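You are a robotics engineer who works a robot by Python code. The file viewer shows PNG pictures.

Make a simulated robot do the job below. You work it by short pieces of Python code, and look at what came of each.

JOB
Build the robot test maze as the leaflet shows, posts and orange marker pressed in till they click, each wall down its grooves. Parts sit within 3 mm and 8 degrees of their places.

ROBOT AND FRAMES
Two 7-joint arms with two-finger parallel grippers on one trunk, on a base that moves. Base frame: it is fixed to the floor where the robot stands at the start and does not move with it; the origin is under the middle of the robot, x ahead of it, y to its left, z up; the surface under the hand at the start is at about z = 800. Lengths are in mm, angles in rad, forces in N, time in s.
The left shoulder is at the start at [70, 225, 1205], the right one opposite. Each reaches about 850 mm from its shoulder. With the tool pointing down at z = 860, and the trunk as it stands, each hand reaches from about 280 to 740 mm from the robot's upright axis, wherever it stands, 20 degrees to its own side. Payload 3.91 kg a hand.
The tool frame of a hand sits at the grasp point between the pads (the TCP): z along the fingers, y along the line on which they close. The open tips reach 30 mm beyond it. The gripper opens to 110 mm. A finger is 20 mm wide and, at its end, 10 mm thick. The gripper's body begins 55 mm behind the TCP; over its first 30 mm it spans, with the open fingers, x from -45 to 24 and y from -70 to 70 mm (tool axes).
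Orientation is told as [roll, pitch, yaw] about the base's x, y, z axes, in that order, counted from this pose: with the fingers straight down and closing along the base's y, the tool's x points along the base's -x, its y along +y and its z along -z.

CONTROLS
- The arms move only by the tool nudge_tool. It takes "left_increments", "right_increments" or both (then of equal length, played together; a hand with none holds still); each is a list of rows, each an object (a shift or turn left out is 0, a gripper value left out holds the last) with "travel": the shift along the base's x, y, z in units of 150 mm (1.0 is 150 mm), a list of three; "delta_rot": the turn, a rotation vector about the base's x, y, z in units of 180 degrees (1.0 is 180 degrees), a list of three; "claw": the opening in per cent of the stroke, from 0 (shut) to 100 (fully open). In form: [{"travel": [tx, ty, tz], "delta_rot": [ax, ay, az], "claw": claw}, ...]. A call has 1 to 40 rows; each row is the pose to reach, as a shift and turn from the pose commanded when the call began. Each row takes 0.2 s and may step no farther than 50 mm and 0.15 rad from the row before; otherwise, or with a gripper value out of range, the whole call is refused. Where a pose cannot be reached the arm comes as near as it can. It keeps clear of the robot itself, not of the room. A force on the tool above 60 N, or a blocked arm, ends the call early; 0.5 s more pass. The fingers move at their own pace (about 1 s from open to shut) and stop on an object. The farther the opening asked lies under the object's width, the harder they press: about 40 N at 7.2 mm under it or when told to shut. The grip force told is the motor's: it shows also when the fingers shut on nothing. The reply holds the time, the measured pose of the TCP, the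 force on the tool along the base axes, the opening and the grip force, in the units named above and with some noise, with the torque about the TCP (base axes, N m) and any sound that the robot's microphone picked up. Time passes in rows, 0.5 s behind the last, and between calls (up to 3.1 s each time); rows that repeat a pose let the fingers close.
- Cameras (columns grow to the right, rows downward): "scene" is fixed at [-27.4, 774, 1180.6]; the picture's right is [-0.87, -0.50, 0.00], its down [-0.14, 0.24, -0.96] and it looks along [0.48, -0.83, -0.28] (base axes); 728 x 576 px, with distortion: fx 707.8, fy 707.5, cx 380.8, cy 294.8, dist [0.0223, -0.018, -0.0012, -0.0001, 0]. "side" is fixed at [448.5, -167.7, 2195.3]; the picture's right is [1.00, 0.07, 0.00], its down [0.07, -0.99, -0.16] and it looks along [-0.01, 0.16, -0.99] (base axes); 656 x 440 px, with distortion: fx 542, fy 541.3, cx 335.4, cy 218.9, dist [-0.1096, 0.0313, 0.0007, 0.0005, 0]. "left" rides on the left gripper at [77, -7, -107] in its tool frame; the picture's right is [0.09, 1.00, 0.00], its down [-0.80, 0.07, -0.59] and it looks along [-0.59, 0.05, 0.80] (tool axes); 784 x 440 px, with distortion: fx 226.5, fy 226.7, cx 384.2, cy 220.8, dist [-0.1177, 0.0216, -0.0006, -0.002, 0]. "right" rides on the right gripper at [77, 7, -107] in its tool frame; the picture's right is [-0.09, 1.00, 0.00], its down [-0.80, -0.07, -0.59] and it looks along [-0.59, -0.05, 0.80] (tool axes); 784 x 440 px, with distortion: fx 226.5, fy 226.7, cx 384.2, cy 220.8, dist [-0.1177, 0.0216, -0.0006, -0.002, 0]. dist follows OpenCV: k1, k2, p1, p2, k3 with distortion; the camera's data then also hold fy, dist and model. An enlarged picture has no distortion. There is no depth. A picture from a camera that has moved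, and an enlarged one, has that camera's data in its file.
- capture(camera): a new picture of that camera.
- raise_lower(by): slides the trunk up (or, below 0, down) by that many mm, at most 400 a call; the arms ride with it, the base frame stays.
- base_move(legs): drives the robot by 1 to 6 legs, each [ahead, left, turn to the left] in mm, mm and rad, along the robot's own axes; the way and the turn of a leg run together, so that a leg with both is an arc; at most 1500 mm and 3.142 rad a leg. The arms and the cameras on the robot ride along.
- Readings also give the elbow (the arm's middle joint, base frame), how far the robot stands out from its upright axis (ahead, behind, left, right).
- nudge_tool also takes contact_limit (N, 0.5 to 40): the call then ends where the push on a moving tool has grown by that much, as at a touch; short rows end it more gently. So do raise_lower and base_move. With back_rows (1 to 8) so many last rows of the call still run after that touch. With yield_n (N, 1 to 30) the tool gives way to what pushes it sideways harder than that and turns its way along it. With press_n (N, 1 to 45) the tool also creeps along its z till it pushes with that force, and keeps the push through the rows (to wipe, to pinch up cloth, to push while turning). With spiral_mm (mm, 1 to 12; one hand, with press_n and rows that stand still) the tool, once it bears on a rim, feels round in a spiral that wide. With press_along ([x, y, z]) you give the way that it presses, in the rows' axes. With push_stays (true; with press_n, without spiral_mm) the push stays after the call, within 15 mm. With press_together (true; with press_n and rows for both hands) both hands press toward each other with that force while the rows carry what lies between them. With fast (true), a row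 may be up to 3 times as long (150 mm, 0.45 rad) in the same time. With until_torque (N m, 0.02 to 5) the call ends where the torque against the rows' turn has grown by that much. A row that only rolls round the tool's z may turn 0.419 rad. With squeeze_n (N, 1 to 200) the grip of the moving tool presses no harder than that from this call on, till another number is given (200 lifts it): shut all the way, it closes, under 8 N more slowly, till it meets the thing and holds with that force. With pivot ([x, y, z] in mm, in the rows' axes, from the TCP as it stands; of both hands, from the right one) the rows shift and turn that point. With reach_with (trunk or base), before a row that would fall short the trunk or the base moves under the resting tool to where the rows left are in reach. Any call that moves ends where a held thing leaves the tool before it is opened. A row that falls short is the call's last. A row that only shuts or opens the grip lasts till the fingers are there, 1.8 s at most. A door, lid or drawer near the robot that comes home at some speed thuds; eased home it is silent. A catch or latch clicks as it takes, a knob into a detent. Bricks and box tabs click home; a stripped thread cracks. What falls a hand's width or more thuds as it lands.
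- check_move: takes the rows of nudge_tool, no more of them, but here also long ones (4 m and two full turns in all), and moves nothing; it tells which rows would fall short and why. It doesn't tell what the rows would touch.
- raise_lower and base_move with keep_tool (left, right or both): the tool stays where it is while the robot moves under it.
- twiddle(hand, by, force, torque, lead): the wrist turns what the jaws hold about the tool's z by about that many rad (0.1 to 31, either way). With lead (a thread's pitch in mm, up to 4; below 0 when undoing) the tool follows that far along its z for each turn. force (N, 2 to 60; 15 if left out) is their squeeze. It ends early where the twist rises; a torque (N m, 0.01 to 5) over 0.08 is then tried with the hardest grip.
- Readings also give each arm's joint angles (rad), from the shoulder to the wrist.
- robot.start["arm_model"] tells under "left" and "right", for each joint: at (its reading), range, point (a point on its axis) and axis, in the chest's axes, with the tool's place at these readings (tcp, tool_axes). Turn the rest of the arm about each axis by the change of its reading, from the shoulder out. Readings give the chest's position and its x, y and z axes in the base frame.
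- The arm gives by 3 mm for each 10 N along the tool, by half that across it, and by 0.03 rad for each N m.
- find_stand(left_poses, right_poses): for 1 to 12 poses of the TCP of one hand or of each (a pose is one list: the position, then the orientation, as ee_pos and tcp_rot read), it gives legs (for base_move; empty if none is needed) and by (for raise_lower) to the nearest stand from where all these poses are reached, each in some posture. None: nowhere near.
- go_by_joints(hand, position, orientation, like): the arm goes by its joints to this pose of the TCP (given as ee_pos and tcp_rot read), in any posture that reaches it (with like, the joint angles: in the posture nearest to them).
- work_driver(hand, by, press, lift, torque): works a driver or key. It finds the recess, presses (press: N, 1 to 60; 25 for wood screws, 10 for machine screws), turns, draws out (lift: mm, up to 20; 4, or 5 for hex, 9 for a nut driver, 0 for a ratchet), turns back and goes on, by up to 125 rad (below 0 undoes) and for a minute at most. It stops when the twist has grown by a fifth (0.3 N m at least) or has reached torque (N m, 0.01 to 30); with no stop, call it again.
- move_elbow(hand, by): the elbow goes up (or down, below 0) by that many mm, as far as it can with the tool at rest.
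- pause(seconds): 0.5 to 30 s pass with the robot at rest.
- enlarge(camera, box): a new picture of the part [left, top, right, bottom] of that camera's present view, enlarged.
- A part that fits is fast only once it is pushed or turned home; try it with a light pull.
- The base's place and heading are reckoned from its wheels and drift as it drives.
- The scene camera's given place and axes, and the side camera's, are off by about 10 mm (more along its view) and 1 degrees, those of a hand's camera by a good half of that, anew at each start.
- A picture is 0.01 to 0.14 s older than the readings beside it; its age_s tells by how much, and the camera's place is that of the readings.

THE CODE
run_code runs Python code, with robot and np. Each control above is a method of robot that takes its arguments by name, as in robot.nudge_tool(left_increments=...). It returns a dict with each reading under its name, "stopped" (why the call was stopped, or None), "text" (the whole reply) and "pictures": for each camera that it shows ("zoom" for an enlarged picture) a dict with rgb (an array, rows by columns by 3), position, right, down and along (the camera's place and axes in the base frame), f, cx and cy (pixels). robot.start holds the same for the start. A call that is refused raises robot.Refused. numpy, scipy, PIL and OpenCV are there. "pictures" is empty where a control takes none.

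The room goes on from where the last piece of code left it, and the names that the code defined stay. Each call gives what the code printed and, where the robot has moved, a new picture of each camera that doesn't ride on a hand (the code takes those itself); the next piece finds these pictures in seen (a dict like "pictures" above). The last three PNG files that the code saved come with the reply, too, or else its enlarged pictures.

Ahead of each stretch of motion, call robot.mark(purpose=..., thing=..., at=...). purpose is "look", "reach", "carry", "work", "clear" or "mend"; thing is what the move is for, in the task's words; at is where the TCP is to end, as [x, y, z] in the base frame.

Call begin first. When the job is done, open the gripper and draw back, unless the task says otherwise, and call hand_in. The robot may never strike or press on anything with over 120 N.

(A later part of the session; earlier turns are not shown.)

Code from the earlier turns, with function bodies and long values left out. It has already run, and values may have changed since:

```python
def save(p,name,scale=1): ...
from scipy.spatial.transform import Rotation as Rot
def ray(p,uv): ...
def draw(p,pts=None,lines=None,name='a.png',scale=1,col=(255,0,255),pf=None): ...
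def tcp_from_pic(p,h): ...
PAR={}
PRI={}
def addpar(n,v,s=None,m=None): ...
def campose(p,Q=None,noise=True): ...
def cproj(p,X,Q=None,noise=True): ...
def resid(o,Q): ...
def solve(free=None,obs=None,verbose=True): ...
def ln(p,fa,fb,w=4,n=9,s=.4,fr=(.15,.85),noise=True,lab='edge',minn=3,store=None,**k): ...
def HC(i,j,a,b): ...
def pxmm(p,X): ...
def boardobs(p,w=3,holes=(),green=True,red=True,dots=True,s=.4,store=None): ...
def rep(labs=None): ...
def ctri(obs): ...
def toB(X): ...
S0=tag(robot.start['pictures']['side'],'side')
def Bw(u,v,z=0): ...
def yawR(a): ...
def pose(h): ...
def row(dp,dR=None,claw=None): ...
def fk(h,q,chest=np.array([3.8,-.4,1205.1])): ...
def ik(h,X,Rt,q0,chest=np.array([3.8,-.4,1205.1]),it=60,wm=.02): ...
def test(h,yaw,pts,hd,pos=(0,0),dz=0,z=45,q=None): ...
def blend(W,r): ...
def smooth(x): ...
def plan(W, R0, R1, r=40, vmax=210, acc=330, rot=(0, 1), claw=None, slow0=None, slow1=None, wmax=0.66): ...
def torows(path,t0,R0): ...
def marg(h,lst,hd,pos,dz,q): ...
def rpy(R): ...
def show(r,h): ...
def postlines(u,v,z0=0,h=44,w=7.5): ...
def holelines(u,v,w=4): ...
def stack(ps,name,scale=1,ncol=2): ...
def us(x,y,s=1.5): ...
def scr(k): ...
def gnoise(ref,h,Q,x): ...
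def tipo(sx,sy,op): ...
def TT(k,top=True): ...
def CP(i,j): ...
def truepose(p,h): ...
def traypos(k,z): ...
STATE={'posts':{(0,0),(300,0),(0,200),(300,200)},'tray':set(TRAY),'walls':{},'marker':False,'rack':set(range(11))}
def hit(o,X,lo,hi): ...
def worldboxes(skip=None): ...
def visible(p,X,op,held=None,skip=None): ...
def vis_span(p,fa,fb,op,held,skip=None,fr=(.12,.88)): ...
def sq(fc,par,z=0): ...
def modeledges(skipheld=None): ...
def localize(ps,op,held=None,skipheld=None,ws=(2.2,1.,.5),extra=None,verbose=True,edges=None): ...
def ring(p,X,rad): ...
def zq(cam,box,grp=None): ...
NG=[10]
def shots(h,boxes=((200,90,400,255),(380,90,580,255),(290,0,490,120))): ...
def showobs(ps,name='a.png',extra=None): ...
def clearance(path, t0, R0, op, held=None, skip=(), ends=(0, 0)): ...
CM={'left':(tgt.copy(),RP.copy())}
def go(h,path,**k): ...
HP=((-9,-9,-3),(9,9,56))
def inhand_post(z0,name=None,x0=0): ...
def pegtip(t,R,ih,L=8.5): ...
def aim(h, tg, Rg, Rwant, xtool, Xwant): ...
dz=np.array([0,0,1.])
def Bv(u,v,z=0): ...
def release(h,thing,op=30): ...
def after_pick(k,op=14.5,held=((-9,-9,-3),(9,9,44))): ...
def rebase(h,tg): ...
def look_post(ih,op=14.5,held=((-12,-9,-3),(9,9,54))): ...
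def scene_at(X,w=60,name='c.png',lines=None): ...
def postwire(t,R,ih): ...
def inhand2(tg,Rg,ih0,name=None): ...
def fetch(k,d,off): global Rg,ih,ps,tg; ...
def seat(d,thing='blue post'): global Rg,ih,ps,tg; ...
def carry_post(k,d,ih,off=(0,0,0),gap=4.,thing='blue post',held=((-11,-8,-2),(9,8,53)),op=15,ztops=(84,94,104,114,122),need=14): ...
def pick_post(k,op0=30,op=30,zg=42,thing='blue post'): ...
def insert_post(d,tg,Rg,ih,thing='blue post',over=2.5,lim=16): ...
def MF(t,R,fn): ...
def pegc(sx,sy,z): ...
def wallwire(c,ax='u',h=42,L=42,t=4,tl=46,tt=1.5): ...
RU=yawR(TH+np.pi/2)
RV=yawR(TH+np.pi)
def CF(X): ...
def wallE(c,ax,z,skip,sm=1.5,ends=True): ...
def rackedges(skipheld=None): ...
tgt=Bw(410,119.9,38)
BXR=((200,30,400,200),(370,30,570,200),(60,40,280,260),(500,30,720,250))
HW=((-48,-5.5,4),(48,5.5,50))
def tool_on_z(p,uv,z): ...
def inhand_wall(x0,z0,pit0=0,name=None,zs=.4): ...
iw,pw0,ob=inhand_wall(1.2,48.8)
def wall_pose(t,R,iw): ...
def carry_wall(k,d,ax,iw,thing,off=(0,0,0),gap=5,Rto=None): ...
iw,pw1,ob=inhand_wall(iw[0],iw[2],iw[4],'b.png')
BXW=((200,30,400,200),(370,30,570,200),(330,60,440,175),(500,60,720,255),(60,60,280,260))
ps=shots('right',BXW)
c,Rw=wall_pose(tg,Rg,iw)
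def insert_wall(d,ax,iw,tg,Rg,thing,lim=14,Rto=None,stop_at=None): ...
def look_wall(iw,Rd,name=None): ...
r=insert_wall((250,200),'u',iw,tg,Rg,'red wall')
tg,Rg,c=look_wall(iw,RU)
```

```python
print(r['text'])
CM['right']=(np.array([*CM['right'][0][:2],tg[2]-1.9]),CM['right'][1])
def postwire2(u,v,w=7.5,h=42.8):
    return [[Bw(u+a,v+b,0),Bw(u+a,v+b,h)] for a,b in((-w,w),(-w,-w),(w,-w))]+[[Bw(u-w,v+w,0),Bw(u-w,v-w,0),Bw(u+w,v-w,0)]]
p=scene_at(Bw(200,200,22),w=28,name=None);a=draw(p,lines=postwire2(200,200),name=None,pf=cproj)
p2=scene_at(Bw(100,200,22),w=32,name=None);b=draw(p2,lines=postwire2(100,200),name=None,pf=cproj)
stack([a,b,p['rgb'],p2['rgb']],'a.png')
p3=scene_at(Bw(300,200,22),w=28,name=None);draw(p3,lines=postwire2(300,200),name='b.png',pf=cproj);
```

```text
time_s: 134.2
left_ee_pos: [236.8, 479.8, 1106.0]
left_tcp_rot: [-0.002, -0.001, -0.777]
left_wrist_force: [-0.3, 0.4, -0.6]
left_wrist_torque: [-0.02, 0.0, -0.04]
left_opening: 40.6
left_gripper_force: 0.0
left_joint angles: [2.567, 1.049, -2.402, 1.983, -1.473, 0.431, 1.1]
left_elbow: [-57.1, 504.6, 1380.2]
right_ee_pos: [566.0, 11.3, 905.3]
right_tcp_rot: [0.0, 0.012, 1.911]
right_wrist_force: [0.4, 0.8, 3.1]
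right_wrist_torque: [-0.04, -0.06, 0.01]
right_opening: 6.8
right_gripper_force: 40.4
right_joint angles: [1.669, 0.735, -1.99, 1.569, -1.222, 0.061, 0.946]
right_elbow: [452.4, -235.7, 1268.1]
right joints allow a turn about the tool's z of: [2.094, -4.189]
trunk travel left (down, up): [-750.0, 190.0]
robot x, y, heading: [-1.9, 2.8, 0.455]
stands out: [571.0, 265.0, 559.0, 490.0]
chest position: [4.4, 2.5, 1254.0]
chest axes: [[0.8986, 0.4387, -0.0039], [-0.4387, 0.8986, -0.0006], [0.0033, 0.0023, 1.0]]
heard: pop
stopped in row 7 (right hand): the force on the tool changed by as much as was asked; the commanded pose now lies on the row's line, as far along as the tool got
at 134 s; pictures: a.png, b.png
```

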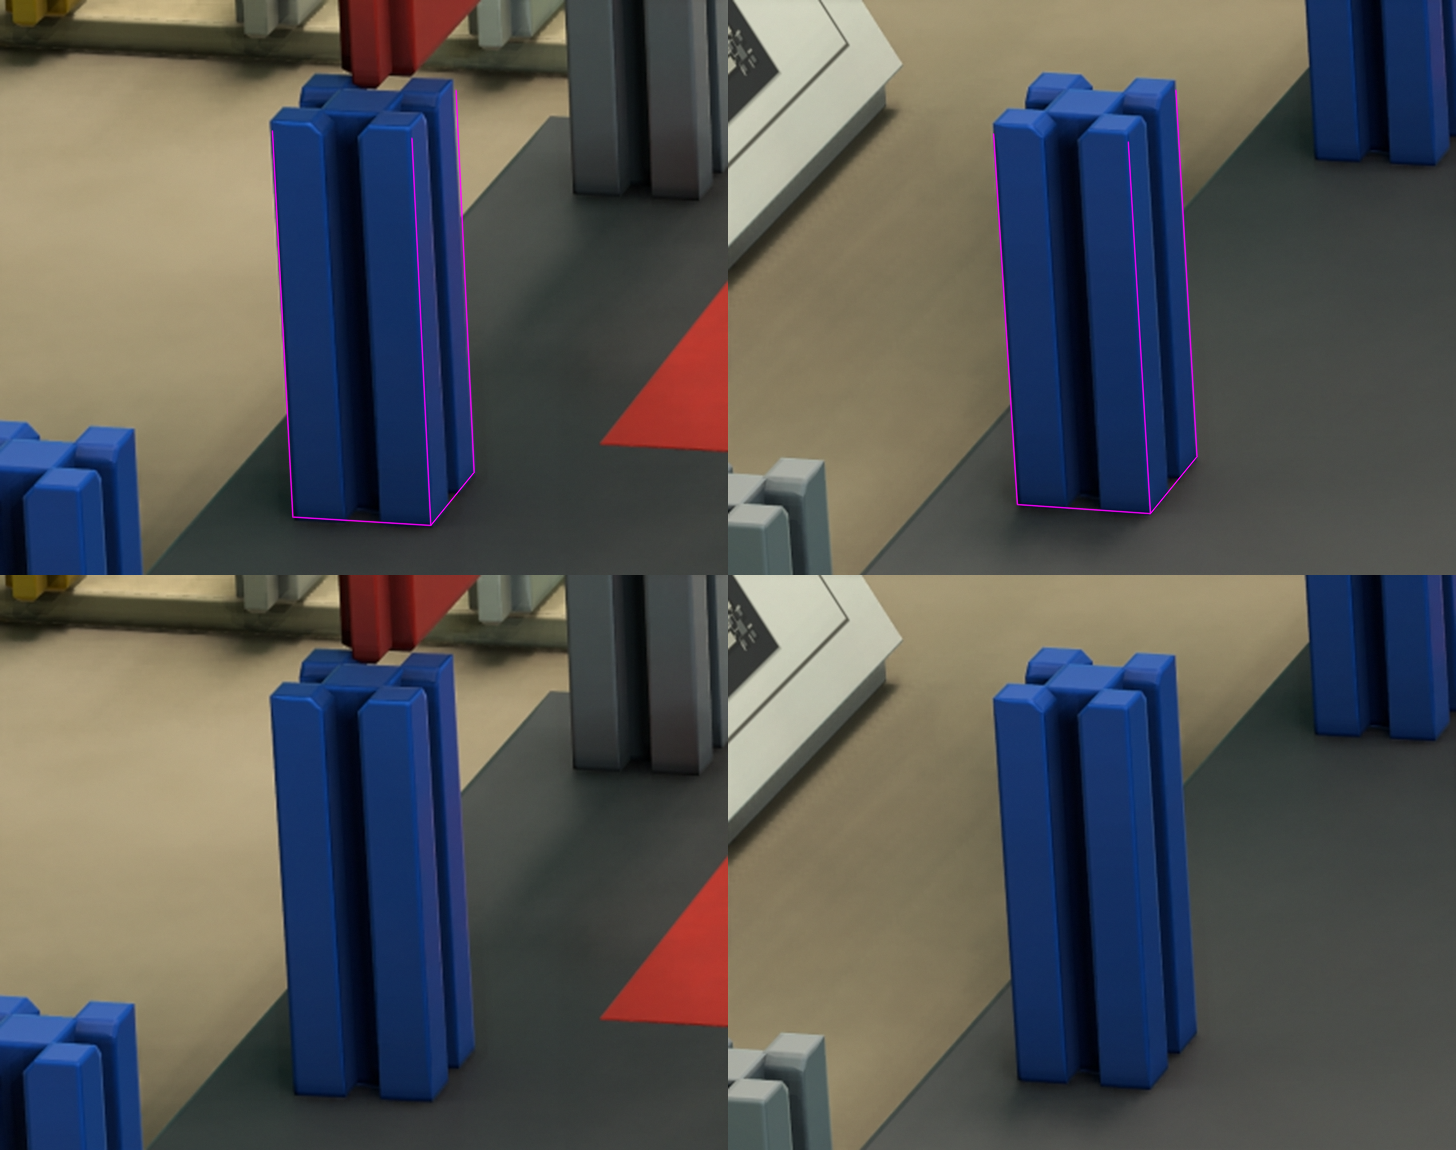

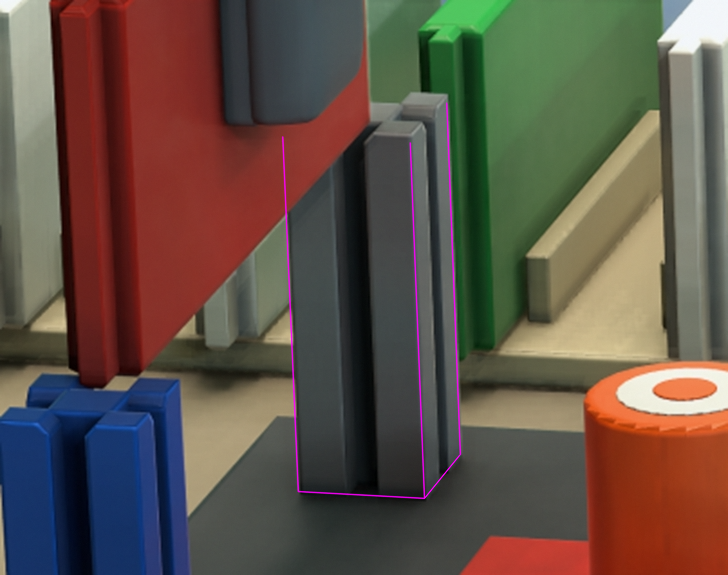

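```python
t0,R0=CM['right'];held=((iw[0]-46,-4,iw[2]-42),(iw[0]+46,4,iw[2]))
dest=Bw(410,120,3)-RU@iw[:3]+Bv(.8,-.6,-.4);zt=Bw(0,0,66+iw[2])[2]
path=plan([t0,[*t0[:2],zt],[*dest[:2],zt],dest],R0,RU,r=18,slow0=(5,40),slow1=(25,70))
print(len(path),clearance(path[2:],path[1][0],R0,8,held),robot.check_move(right_increments=torows(path,t0,R0))['text'])
robot.mark(purpose='mend',thing='red wall',at=[float(x) for x in Bw(410,120,-10)-RU@iw[:3]])
r=go('right',path);show(r,'right')
ps=shots('right',BXR);tg,Rg=localize(ps,8,HW,4,ws=(2.5,1,.6),edges=rackedges);print('cmd-true',toB(CM['right'][0])-toB(tg))
iw2,pw1,ob=inhand_wall(iw[0],iw[2],0,'b.png');print('wall',toB(wall_pose(tg,Rg,iw)[0]))
p=scene_at(Bw(200,200,22),w=28,name=None);a=draw(p,lines=postwire2(200,200),name='a.png',pf=cproj)
q=cproj(S0,Bw(200,200,30))[0];p=zq('side',[q[0]-50,q[1]-34,q[0]+50,q[1]+34]);save(p,'c.png',1.5)
```

```text
12 (11.0, ('w', 3), 8) every row is in reach
t 137.2 stop: None | B cam [409.79 119.85  53.09] B read [409.08 119.67  51.09] rpy [-0.0011, 0.0027, 1.9127] F [0.2, 0.2, 0.1] T [-0.03, 0.02, 0.0] open 6.8 grip 40.1 q [1.64, 1.25, -2.08, 1.77, -1.13, -0.07, 0.61] chest [3.8, 1.5, 1256.7]
   > right joints allow a turn about the tool's z of: [2.443, -3.665]
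loc 63 of 63 rms 0.82 g [ 1.22  0.29 -1.87] [0.0025, 0.0003, -0.0008] true B [409.66 121.21  51.42] rpy [-0.0017, 0.0002, 1.9119]
cmd-true [-0.11 -1.66 -0.02]
wall in hand [ 1.27  0.24 48.58] [0.0041, -0.0011, -0.0054] bot 0.5 side 2.8 side -2.4 top -0.0 bsh -2.5 tsh -1.0 tsh -1.1 vert 1.0 vert -0.9
wall [410.92 121.14   2.62]
at 137 s; pictures: scene, side, b.png, a.png, c.png
```

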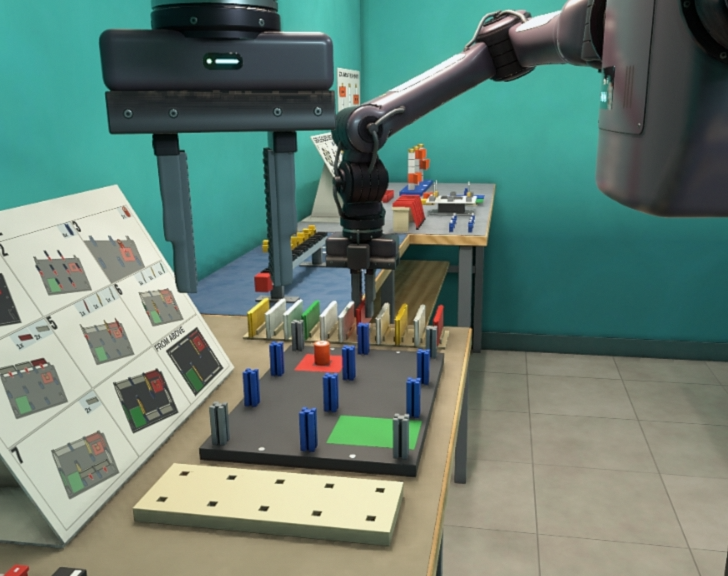

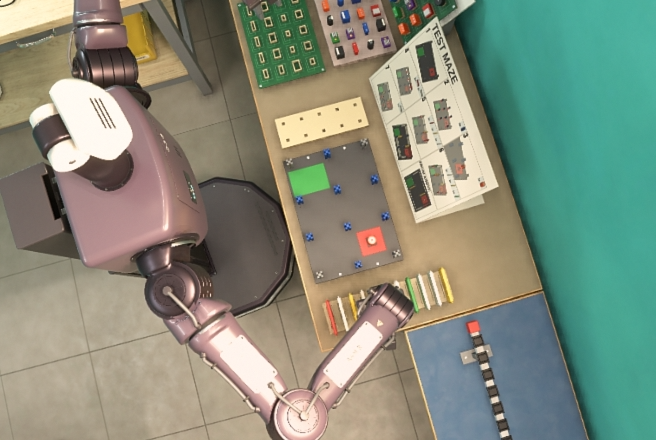

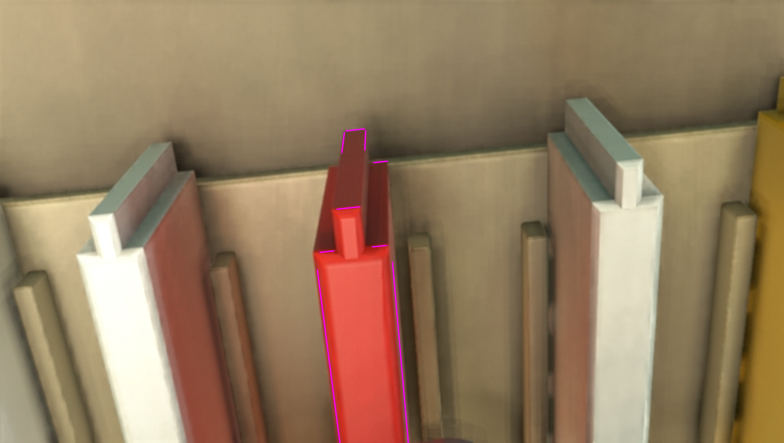

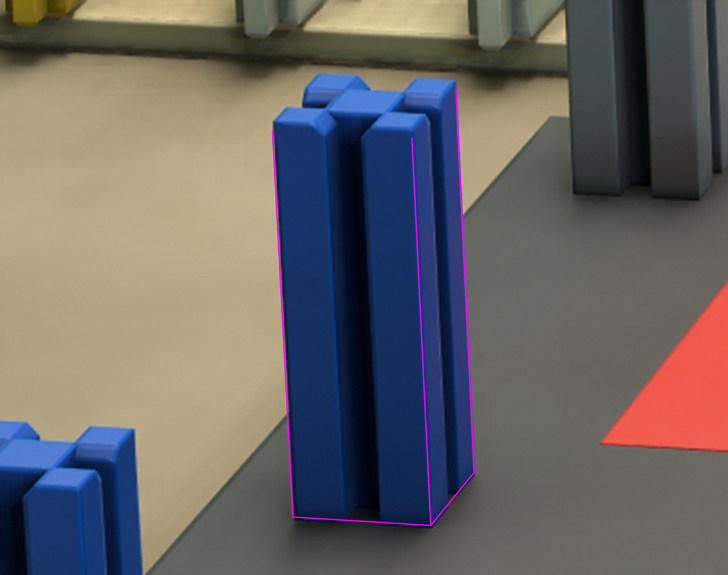

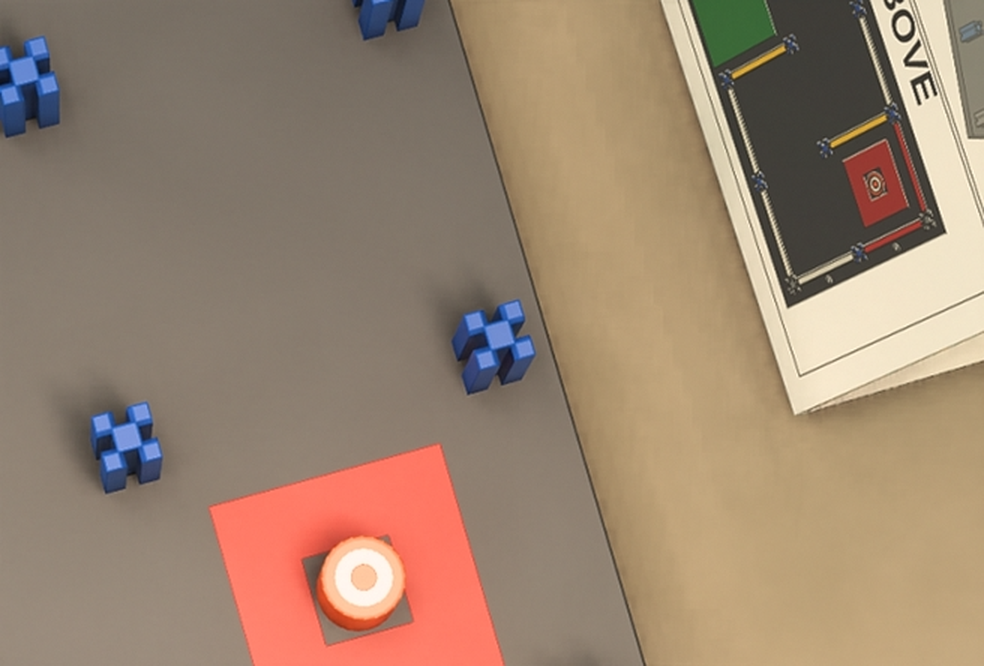

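```python
t1,R1=aim('right',tg,Rg,Rg,iw[:3],Bw(410,120,0))
r=go('right',[(t1+dz*z,R1,None) for z in(0.5,-3,-6.5,-9,-10.4)],contact_limit=5);show(r,'right')
ps=shots('right',BXR);tg,Rg=localize(ps,8,HW,4,ws=(2.5,1,.6),edges=rackedges);print('cmd-true',toB(CM['right'][0])-toB(tg));c=toB(wall_pose(tg,Rg,iw)[0]);print('wall',c)
assert r['stopped'] is None and c[2]<-9
RACKPOS={k:(410.1,30*k-.1) for k in range(11)};RACKPOS[4]=(c[0],c[1]);STATE['rack'].add(4)
t0,R0=CM['right'];tgt=Bw(200,200,42)+Bv(.4,-.6,-.8);zt=Bw(0,0,102)[2]
path=plan([t0,[*t0[:2],zt],[*tgt[:2],zt],tgt],R0,RU,r=34,claw=(20,30,.25,.7),slow1=(25,90))
print(clearance(path,t0,R0,20),robot.check_move(right_increments=torows(path,t0,R0))['text'])
```

```text
t 139.0 stop: stopped in row 5 (right hand): the force on the tool changed by as much as was asked; the commanded pose now lies on the row's line, as far along as the tool got | B cam [409.03 120.23  40.04] B read [408.39 118.64  39.19] rpy [-0.0018, 0.0008, 1.9113] F [-1.1, 1.0, -0.7] T [0.03, -0.01, 0.01] open 6.8 grip 40.0 q [1.6, 1.24, -2.08, 1.75, -1.09, -0.08, 0.61] chest [3.7, 1.4, 1256.7]
   > right joints allow a turn about the tool's z of: [2.443, -3.665]
   > stopped in row 5 (right hand): the force on the tool changed by as much as was asked; the commanded pose now lies on the row's line, as far along as the tool got
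loc 58 of 58 rms 0.83 g [-0.33  0.19 -1.47] [0.0015, 0.0012, 0.0006] true B [408.54 119.86  38.7 ] rpy [-0.0011, -0.001, 1.9119]
cmd-true [ 0.09 -1.45 -0.32]
wall [409.74 119.76 -10.1 ]
Traceback (most recent call last):
  File "code67", line 5, in <module>
    assert r['stopped'] is None and c[2]<-9
           ^^^^^^^^^^^^^^^^^^^^^^^^^^^^^^^^
AssertionError
at 139 s; pictures: scene, side, 433_zoom.png, 434_zoom.png, 435_zoom.png
```

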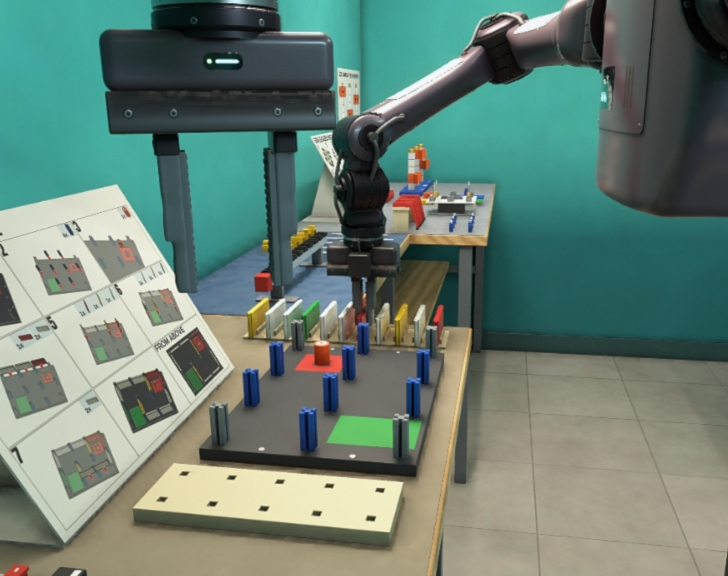

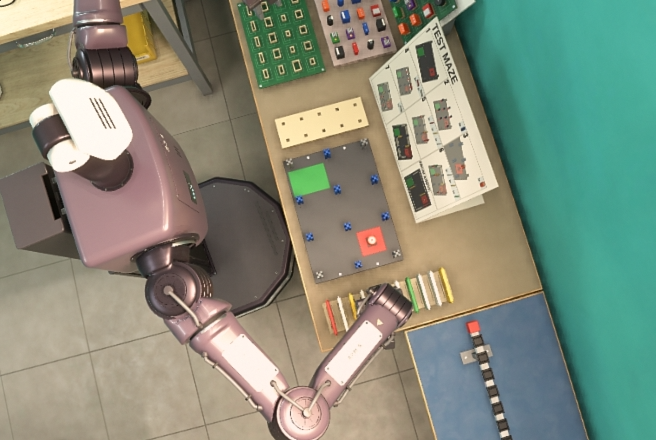

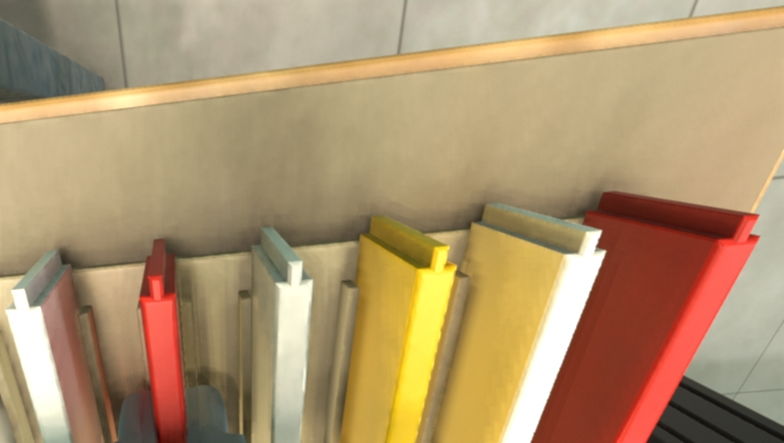

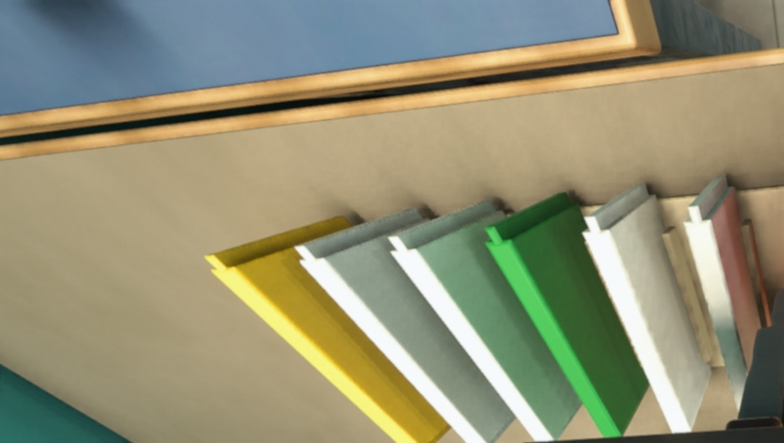

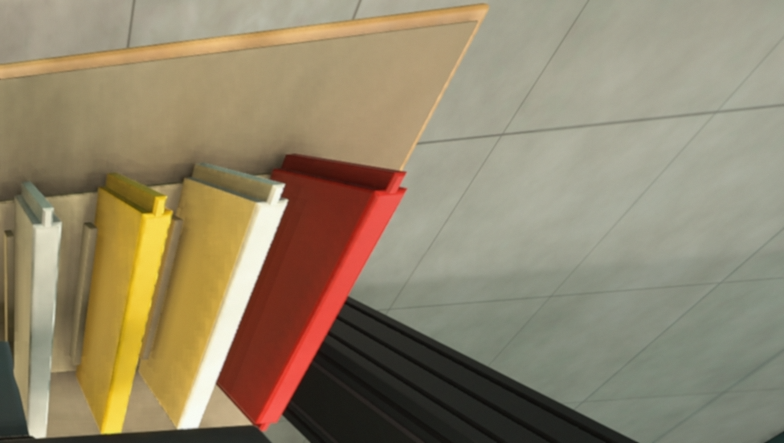

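```python
CM['right']=(np.array([*CM['right'][0][:2],tg[2]]),CM['right'][1])
RACKPOS={k:(410.1,30*k-.1) for k in range(11)};RACKPOS[4]=(c[0],c[1]);STATE['rack'].add(4)
t0,R0=CM['right'];tgt=Bw(200,200,42)+Bv(.4,-.7,-.6);zt=Bw(0,0,102)[2]
path=plan([t0,[*t0[:2],zt],[*tgt[:2],zt],tgt],R0,RU,r=34,claw=(20,30,.25,.7),slow1=(25,90))
cl=clearance(path,t0,R0,20);print(cl,robot.check_move(right_increments=torows(path,t0,R0))['text']);assert cl[0]>1.5
robot.mark(purpose='mend',thing='blue post',at=[float(x) for x in Bw(200,200,42)])
r=go('right',[(t0,R0,20)]+path);show(r,'right')
BXP=((200,30,400,200),(370,30,570,200),(300,60,470,255),(500,60,720,255))
ps=shots('right',BXP);tg,Rg=localize(ps,30,None);showobs(ps);print('cmd-true',toB(CM['right'][0])-toB(tg))
```

```text
(3.1, ('w', 3), 0) every row is in reach
t 142.7 stop: None | B cam [200.11 197.82  42.89] B read [199.91 197.31  43.29] rpy [-0.0023, 0.0055, 1.9111] F [1.1, -0.3, 0.5] T [0.0, -0.01, 0.0] open 29.9 grip 0.0 q [1.53, 0.59, -1.96, 1.47, -1.16, 0.0, 1.0] chest [4.3, 3.1, 1255.7]
   > right joints allow a turn about the tool's z of: [2.094, -4.189]
loc 30 of 30 rms 0.4 g [-0.3   0.78 -0.31] [-0.0003, -0.0015, -0.0003] true B [199.36 197.97  42.53] rpy [-0.0037, 0.0062, 1.9108]
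cmd-true [ 1.04  1.33 -1.13]
at 143 s; pictures: scene, side, a.png
```

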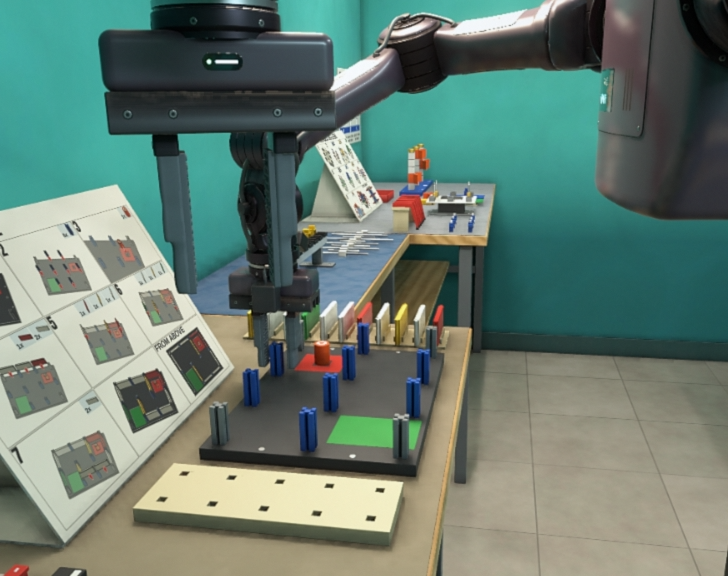

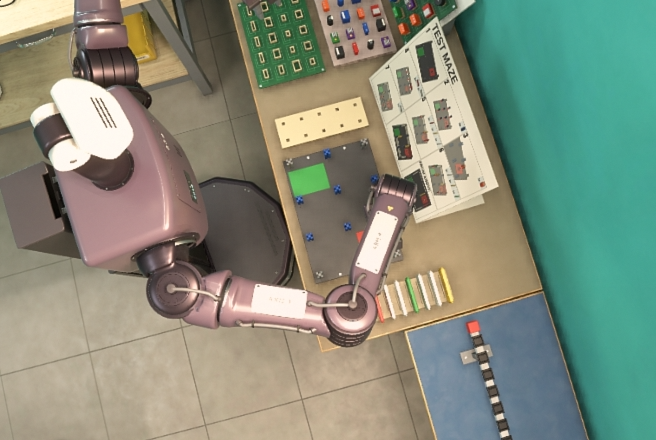

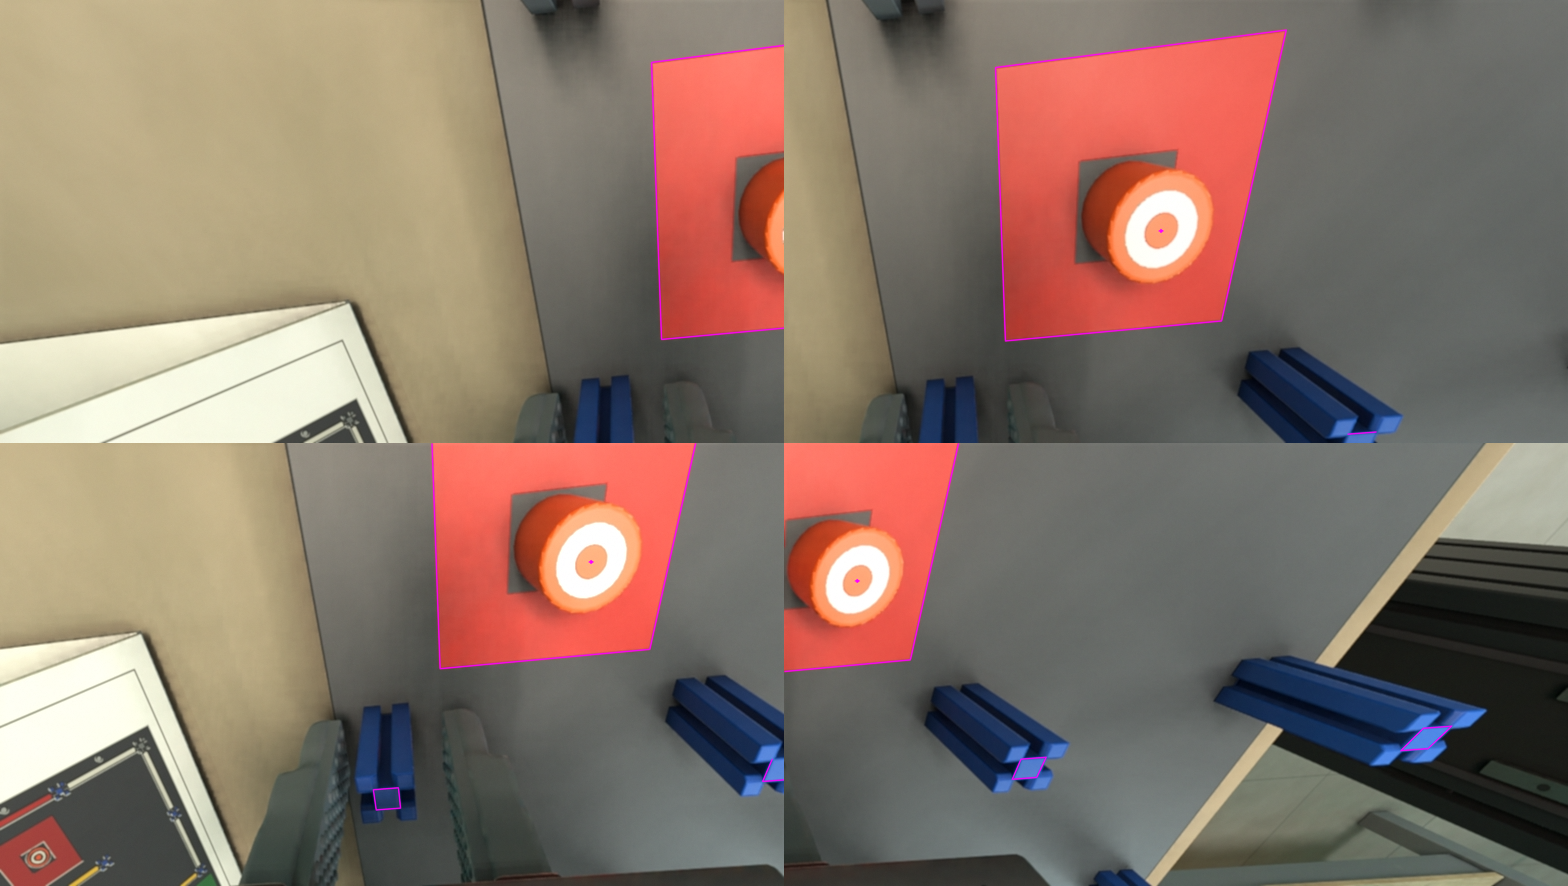

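```python
t0,R0=CM['right'];t1=t0+Bv(.6,1.9,0)
r=go('right',[(t1,R0,30),(t1,R0,0)]+[(t1+dz*2.6,R0,0)]*3);show(r,'right')
ps=shots('right',BXP);STATE['posts'].discard((200,200));tg,Rg=localize(ps,14.5,HP);print('cmd-true',toB(CM['right'][0])-toB(tg))
p=zq('right',[335,158,440,250]);save(p,'a.png');p=scene_at(Bw(200,200,12),w=28,name='b.png',lines=postwire2(200,200))
```

```text
t 144.2 stop: None | B cam [202.15 201.12  42.95] B read [199.65 199.85  44.19] rpy [0.0006, 0.0005, 1.9115] F [-1.1, -1.1, -5.0] T [0.06, -0.05, -0.03] open 14.4 grip 39.7 q [1.53, 0.59, -1.96, 1.46, -1.16, 0.01, 0.99] chest [4.7, 2.9, 1255.6]
   > right joints allow a turn about the tool's z of: [2.094, -4.189]
   > heard: snap
loc 26 of 26 rms 0.38 g [-1.8   1.17  0.4 ] [-0.0002, -0.0023, 0.0003] true B [200.53 200.03  43.29] rpy [-0.0016, 0.0014, 1.9118]
cmd-true [0.47 1.17 0.71]
at 144 s; pictures: scene, side, a.png, b.png
```

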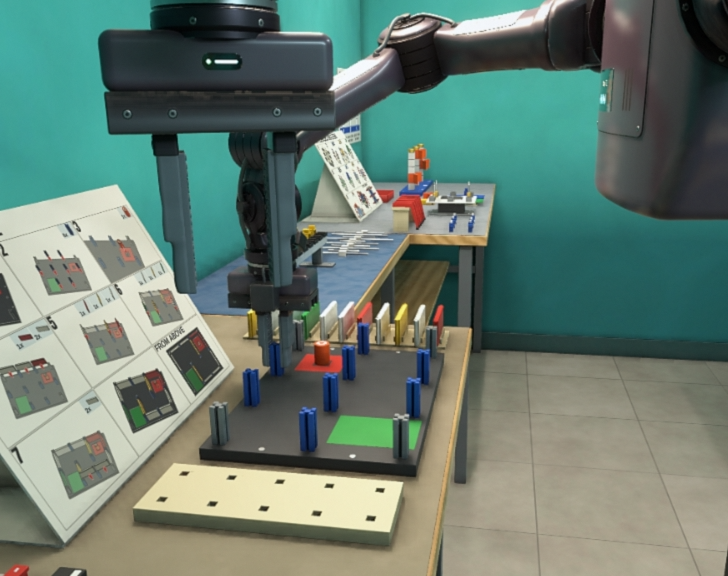

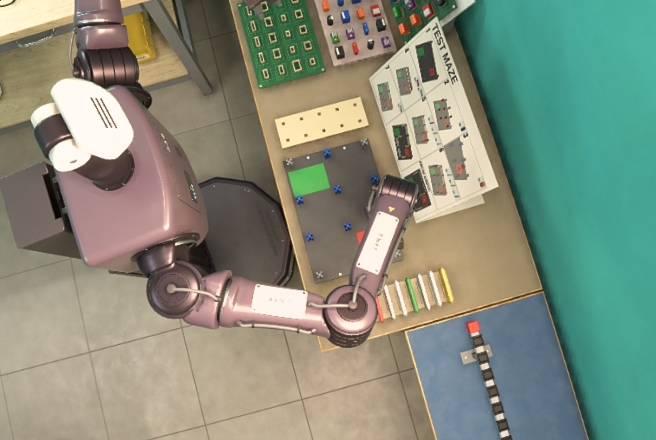

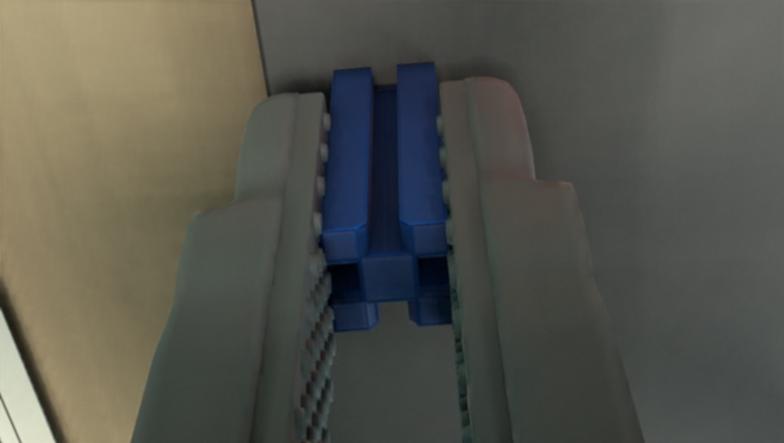

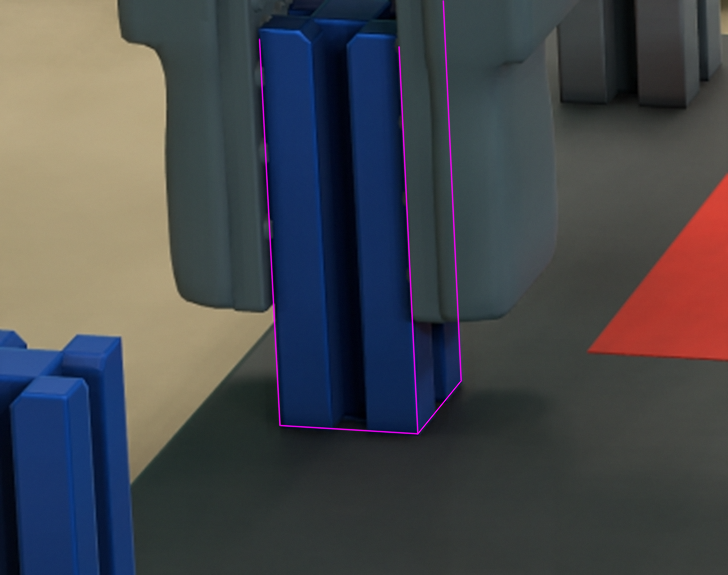

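```python
STATE['posts'].add((200,200))
def pick_wall(k,thing,off,op0=20,zfree=92):
    t0,R0=CM['right'];u,v=RACKPOS[k];tgt=Bw(u,v,38)+Bv(*off)
    turn=np.linalg.norm(Rot.from_matrix(RU@R0.T).as_rotvec())>.5
    for ztop in(98,104,112):
        zt=Bw(0,0,ztop)[2]
        path=plan([t0,[*t0[:2],zt],[*tgt[:2],zt],tgt],R0,RU,r=[22,28],rot=(.13,.8),claw=(op0,20,.25,.6),slow1=(28,80))
        c=clearance(path,t0,R0,op0);n=[i for i,x in enumerate(path) if toB(x[0])[2]>76];c1=clearance(path[n[0]+1:n[-1]+1],path[n[0]][0],path[n[0]][1],path[n[0]][2])
        if c1[0]>4.5: break
    path+=[(tgt,RU,0)];ck=robot.check_move(right_increments=torows(path,t0,R0))['text']
    print('rows',len(path),ztop,'clear',c,c1,ck);assert c[0]>1 and c1[0]>3 and ck.startswith('every')
    robot.mark(purpose='reach',thing=thing,at=[float(x) for x in Bw(u,v,38)])
    r=go('right',path);show(r,'right');assert r['stopped'] is None and 6<r['right_opening']<8.5
    t,R=pose('right');z=toB(t)[2]
    if len(STATE['rack'])>2:
        ps=shots('right',BXR);tg,Rg=localize(ps,8,HW,k,ws=(2.5,1,.6),edges=rackedges)
    else: tg,Rg=(t+np.array(r['right_ee_pos']))/2,R
    x=Rg.T@(Bw(u,v,-10)-tg);print('expected in tool',x,'cmd-true',toB(CM['right'][0])-toB(tg))
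    iw,p,ob=inhand_wall(x[0]-.4,x[2],0,'b.png',zs=.15);return iw
def rackedges(skipheld=None):
    E=[]
    for k in STATE['rack']:
        if k!=skipheld: E+=wallE(RACKPOS[k],'u',32.1,('w',k))
    return E
def carry_wall(k,d,ax,iw,thing,off=(0,0,0),gap=4.5,Rto=None):
    t0,R0=CM['right'];Rd=(RU if ax=='u' else RV) if Rto is None else Rto
    dest=Bw(*d,43.8+gap)-Rd@iw[:3]+Bv(*off);STATE['rack'].discard(k)
    held=((iw[0]-46,-4,iw[2]-42),(iw[0]+46,4,iw[2]));hz=iw[2]
    for zb in(64,70,76,82):
        zt=Bw(0,0,zb+hz)[2]
        path=plan([t0,[*t0[:2],zt],[*dest[:2],zt],dest],R0,Rd,r=[32,16],rot=(.2,.9),slow0=(10,60),slow1=(8,35))
        n=[i for i,x in enumerate(path) if toB(x[0])[2]-hz>25][0]
        m=[i for i,x in enumerate(path) if np.linalg.norm(x[0]-dest)>10][-1]
        c=clearance(path[n+1:m+1],path[n][0],path[n][1],8,held);c2=clearance(path,t0,R0,8,held)
        if c[0]>9: break
    ck=robot.check_move(right_increments=torows(path,t0,R0))['text'];print('rows',len(path),'zb',zb,'clear',c,c2,ck)
    assert c[0]>6 and c2[0]>2 and ck.startswith('every')
    robot.mark(purpose='carry',thing=thing,at=[float(x) for x in Bw(*d,0)-Rd@iw[:3]])
    r=go('right',path);show(r,'right');assert r['stopped'] is None;return r
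def blend(W,r):
    W=[np.array(w,float) for w in W];rs=np.broadcast_to(r,(max(len(W)-2,0),));out=[W[0]]
    for k in range(1,len(W)-1):
        a,b,c=W[k-1],W[k],W[k+1];la,lc=np.linalg.norm(a-b),np.linalg.norm(c-b);ra=rs[k-1]
        # a corner is rounded by r along an upright leg and by up to 55 mm along a level one
        r0=ra if abs(a[2]-b[2])>.9*la else max(ra,55);r1=ra if abs(c[2]-b[2])>.9*lc else max(ra,55)
        p0=b+(a-b)/la*min(r0,la*(1 if k==1 else .5));p1=b+(c-b)/lc*min(r1,lc*(1 if k==len(W)-2 else .5))
        for t in np.linspace(0,1,25): out.append((1-t)**2*p0+2*t*(1-t)*b+t*t*p1)
    out.append(W[-1]);out=np.array(out);s=np.r_[0,np.cumsum(np.linalg.norm(np.diff(out,axis=0),axis=1))]
    k=np.r_[True,np.diff(s)>1e-6];out,s=out[k],s[k];S=np.linspace(0,s[-1],400)
    return np.stack([np.interp(S,s,out[:,i]) for i in range(3)],1),S
release('right','blue post',30)
iw=pick_wall(4,'red wall',(.5,-1.,-.4),op0=30)
r=carry_wall(4,(250,200),'u',iw,'red wall',off=(.7,.3,-1.))
iw2,pw1,ob=inhand_wall(iw[0],iw[2],iw[4],'c.png',zs=.15);tg,Rg,c=look_wall(iw,RU)
```

```text
open 30.1 None []
rows 14 98 clear (1.6, ('w', 3), 12) (14.1, (200, 200), 0) every row is in reach
t 149.1 stop: None | B cam [411.42 117.21  37.37] B read [409.95 118.83  37.59] rpy [0.0016, 0.0039, 1.9127] F [0.8, 0.4, 0.4] T [-0.02, -0.06, 0.03] open 7.1 grip 39.8 q [1.55, 1.25, -2.02, 1.74, -1.1, -0.09, 0.59] chest [3.5, 2.2, 1258.3]
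   > right joints allow a turn about the tool's z of: [2.443, -3.665]
loc 56 of 56 rms 0.78 g [ 1.37  1.3  -0.84] [0.0026, -0.0006, -0.0009] true B [410.42 119.16  36.72] rpy [0.0002, 0.0017, 1.9118]
expected in tool [-0.76 -0.61 46.72] cmd-true [-0.18 -0.39  0.88]
wall in hand [-0.55  0.02 46.73] [0.0015, 0.0155, -0.0031] bot 0.3 side -0.3 side 0.3 top 0.0 bsh -1.7 vert 1.4 vert -1.4
rows 12 zb 64 clear (13.0, (300, 200), 6) (2.8, (200, 200), 11) every row is in reach
t 152.0 stop: None | B cam [253.08 202.18  96.49] B read [250.87 201.7   96.99] rpy [0.0019, 0.005, 1.9111] F [-1.6, -0.4, 0.0] T [-0.02, -0.04, 0.01] open 7.0 grip 40.0 q [1.64, 0.75, -1.93, 1.57, -1.26, 0.05, 0.92] chest [4.5, 3.3, 1253.5]
   > right joints allow a turn about the tool's z of: [2.094, -4.189]
wall in hand [-0.51  0.15 46.69] [0.0049, 0.0155, -0.0031] bot 0.3 side 2.5 side -2.1 top -0.0 bsh -1.3 vert 1.7 vert -1.5
loc 52 of 52 rms 0.37 g [-0.7   1.71 -0.47] [0.003, -0.0004, 0.001] true B [250.93 202.17  96.24] rpy [0.0005, 0.0023, 1.9121]
wall [250.49 202.12  49.5 ] [-0.0164, -0.0069, 0.0006] cmd-true [ 0.32 -1.85 -2.21]
at 152 s; pictures: scene, side, b.png, c.png
```

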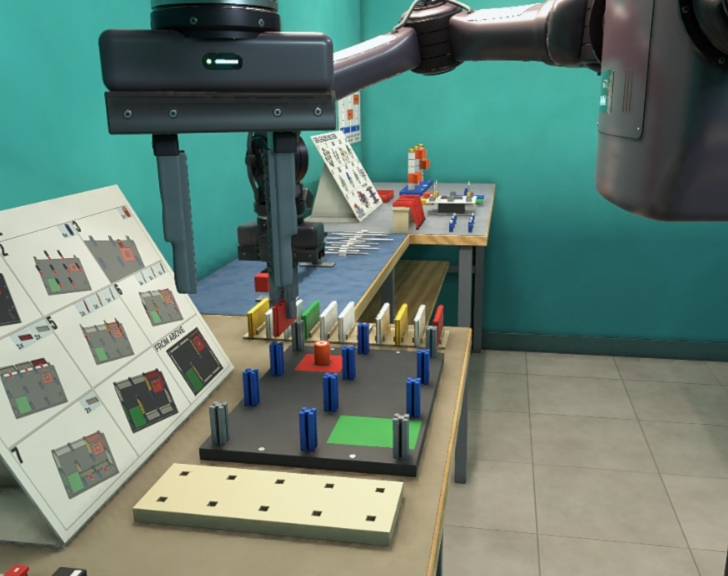

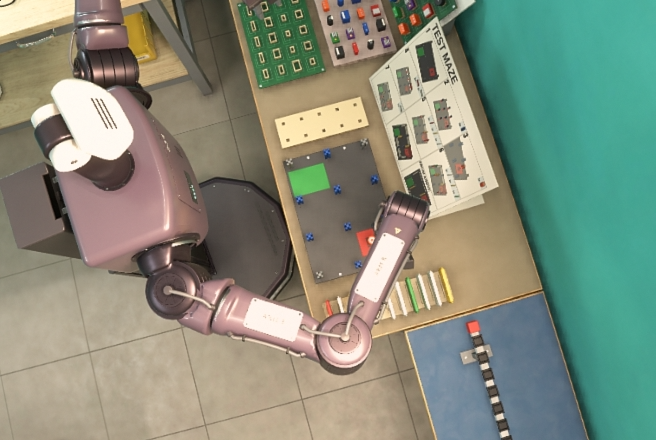

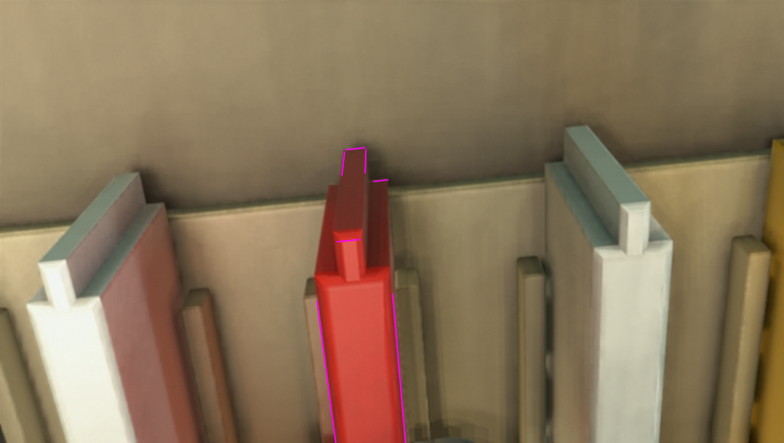

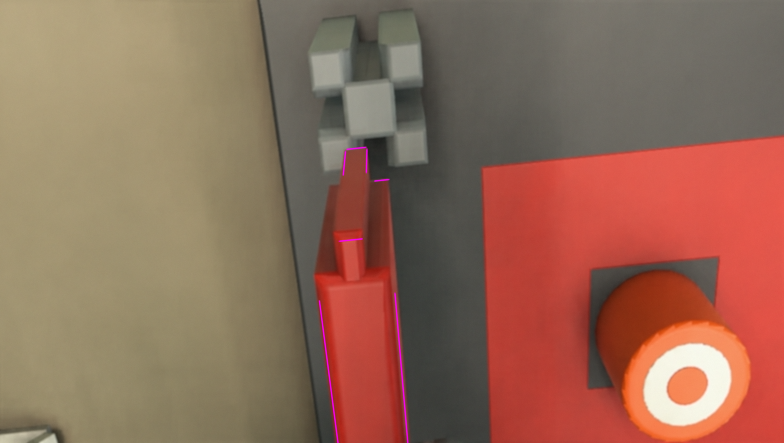

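```python
def inhand_wall(x0,z0,pit0=0,name=None,zs=.1):
    NG[0]+=1;p=zq('right',[335,85,440,175],'R%d'%NG[0]);t,Rt=tcp_from_pic(p,'right')
    def F(x,y,z):
        def f(Q):
            a=Q['iw'];return t+Rt@(a[:3]+Rot.from_rotvec(a[3:]).as_matrix()@np.array([x,y,-z]))
        return f
    T=4.02;L=41.6;h=42;tl=45.9
    E=[(F(tl,-1.3,0),F(tl,1.3,0),.5,'bot')]
    E2=[(F(tl,-1.2,h-.5),F(tl,1.2,h-.5),3,'top'),(F(L,2,0),F(L,T,0),2,'bsh'),(F(tl,-1.43,1),F(tl,-1.43,14),1.,'vert'),(F(tl,1.43,1),F(tl,1.43,14),1.,'vert')]
    addpar('iw',[x0,.12,z0,0,pit0,-.001],[2,.15,zs,.001,.001,.002])
    for w,EE in((14,E),(3.5,E+E2)):
        ob=[]
        for a,b,s,lab in EE: ln(p,a,b,w,5,s,(.2,.8),False,lab=lab,store=ob,mins=2)
        solve(['iw'],ob,False)
    a=PAR['iw'].copy();print('wall in hand',a[:3],np.round(a[3:],4).tolist(),' '.join('%s %.1f'%(o['lab'],(resid(o,PAR)*o['s']).mean()) for o in ob))
    if name: draw(p,lines=[[f(PAR),g(PAR)] for f,g,s,l in E+E2],name=name,scale=1.,pf=lambda p,X:cproj(p,X,None,False))
    return a,p,ob
iw,pw1,ob=inhand_wall(-.55,46.72,-.0017);tg,Rg,c=look_wall(iw,RU)
def align(d,Rd,iw,tg,Rg,z=45.4):
    c,Rw=wall_pose(tg,Rg,iw);e=Rot.from_matrix(Rd@Rw.T).as_rotvec();e=e*(np.abs(e)>.005)
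    t1,R1=aim('right',tg,Rg,Rot.from_rotvec(e).as_matrix()@Rg,iw[:3],Bw(*d,0));z0=toB(c)[2]
    return t1,R1,z0
t1,R1,z0=align((250,200),RU,iw,tg,Rg)
r=go('right',[(t1+dz*z,R1,None) for z in((z0+45.6)/2,45.6)]);show(r,'right')
tg,Rg,c=look_wall(iw,RU);p=zq('right',[335,85,440,175]);save(p,'a.png')
```

```text
wall in hand [-0.69  0.07 46.72] [0.0, -0.0019, -0.0014] bot 0.2 top -2.4 bsh -1.5 vert 1.5 vert -1.4
loc 52 of 52 rms 0.37 g [-0.72  1.71 -0.47] [0.003, -0.0005, 0.001] true B [250.93 202.16  96.24] rpy [0.0004, 0.0023, 1.912]
wall [250.35 202.07  49.51] [-0.0005, 0.0003, -0.0011] cmd-true [ 0.32 -1.84 -2.21]
t 152.6 stop: None | B cam [252.04 198.79  91.79] B read [250.93 198.59  92.09] rpy [0.0022, 0.005, 1.9139] F [0.3, 0.0, -1.3] T [0.03, -0.01, 0.02] open 7.0 grip 40.0 q [1.63, 0.76, -1.93, 1.57, -1.26, 0.04, 0.93] chest [4.4, 3.3, 1253.5]
   > right joints allow a turn about the tool's z of: [2.094, -4.189]
loc 51 of 51 rms 0.38 g [0.   1.54 0.14] [0.0025, -0.0006, -0.0012] true B [250.36 199.56  92.1 ] rpy [0.0008, 0.0028, 1.9126]
wall [249.8  199.46  45.38] [-0.0011, 0.0004, -0.0005] cmd-true [ 0.54 -1.32 -1.99]
at 153 s; pictures: scene, side, a.png
```

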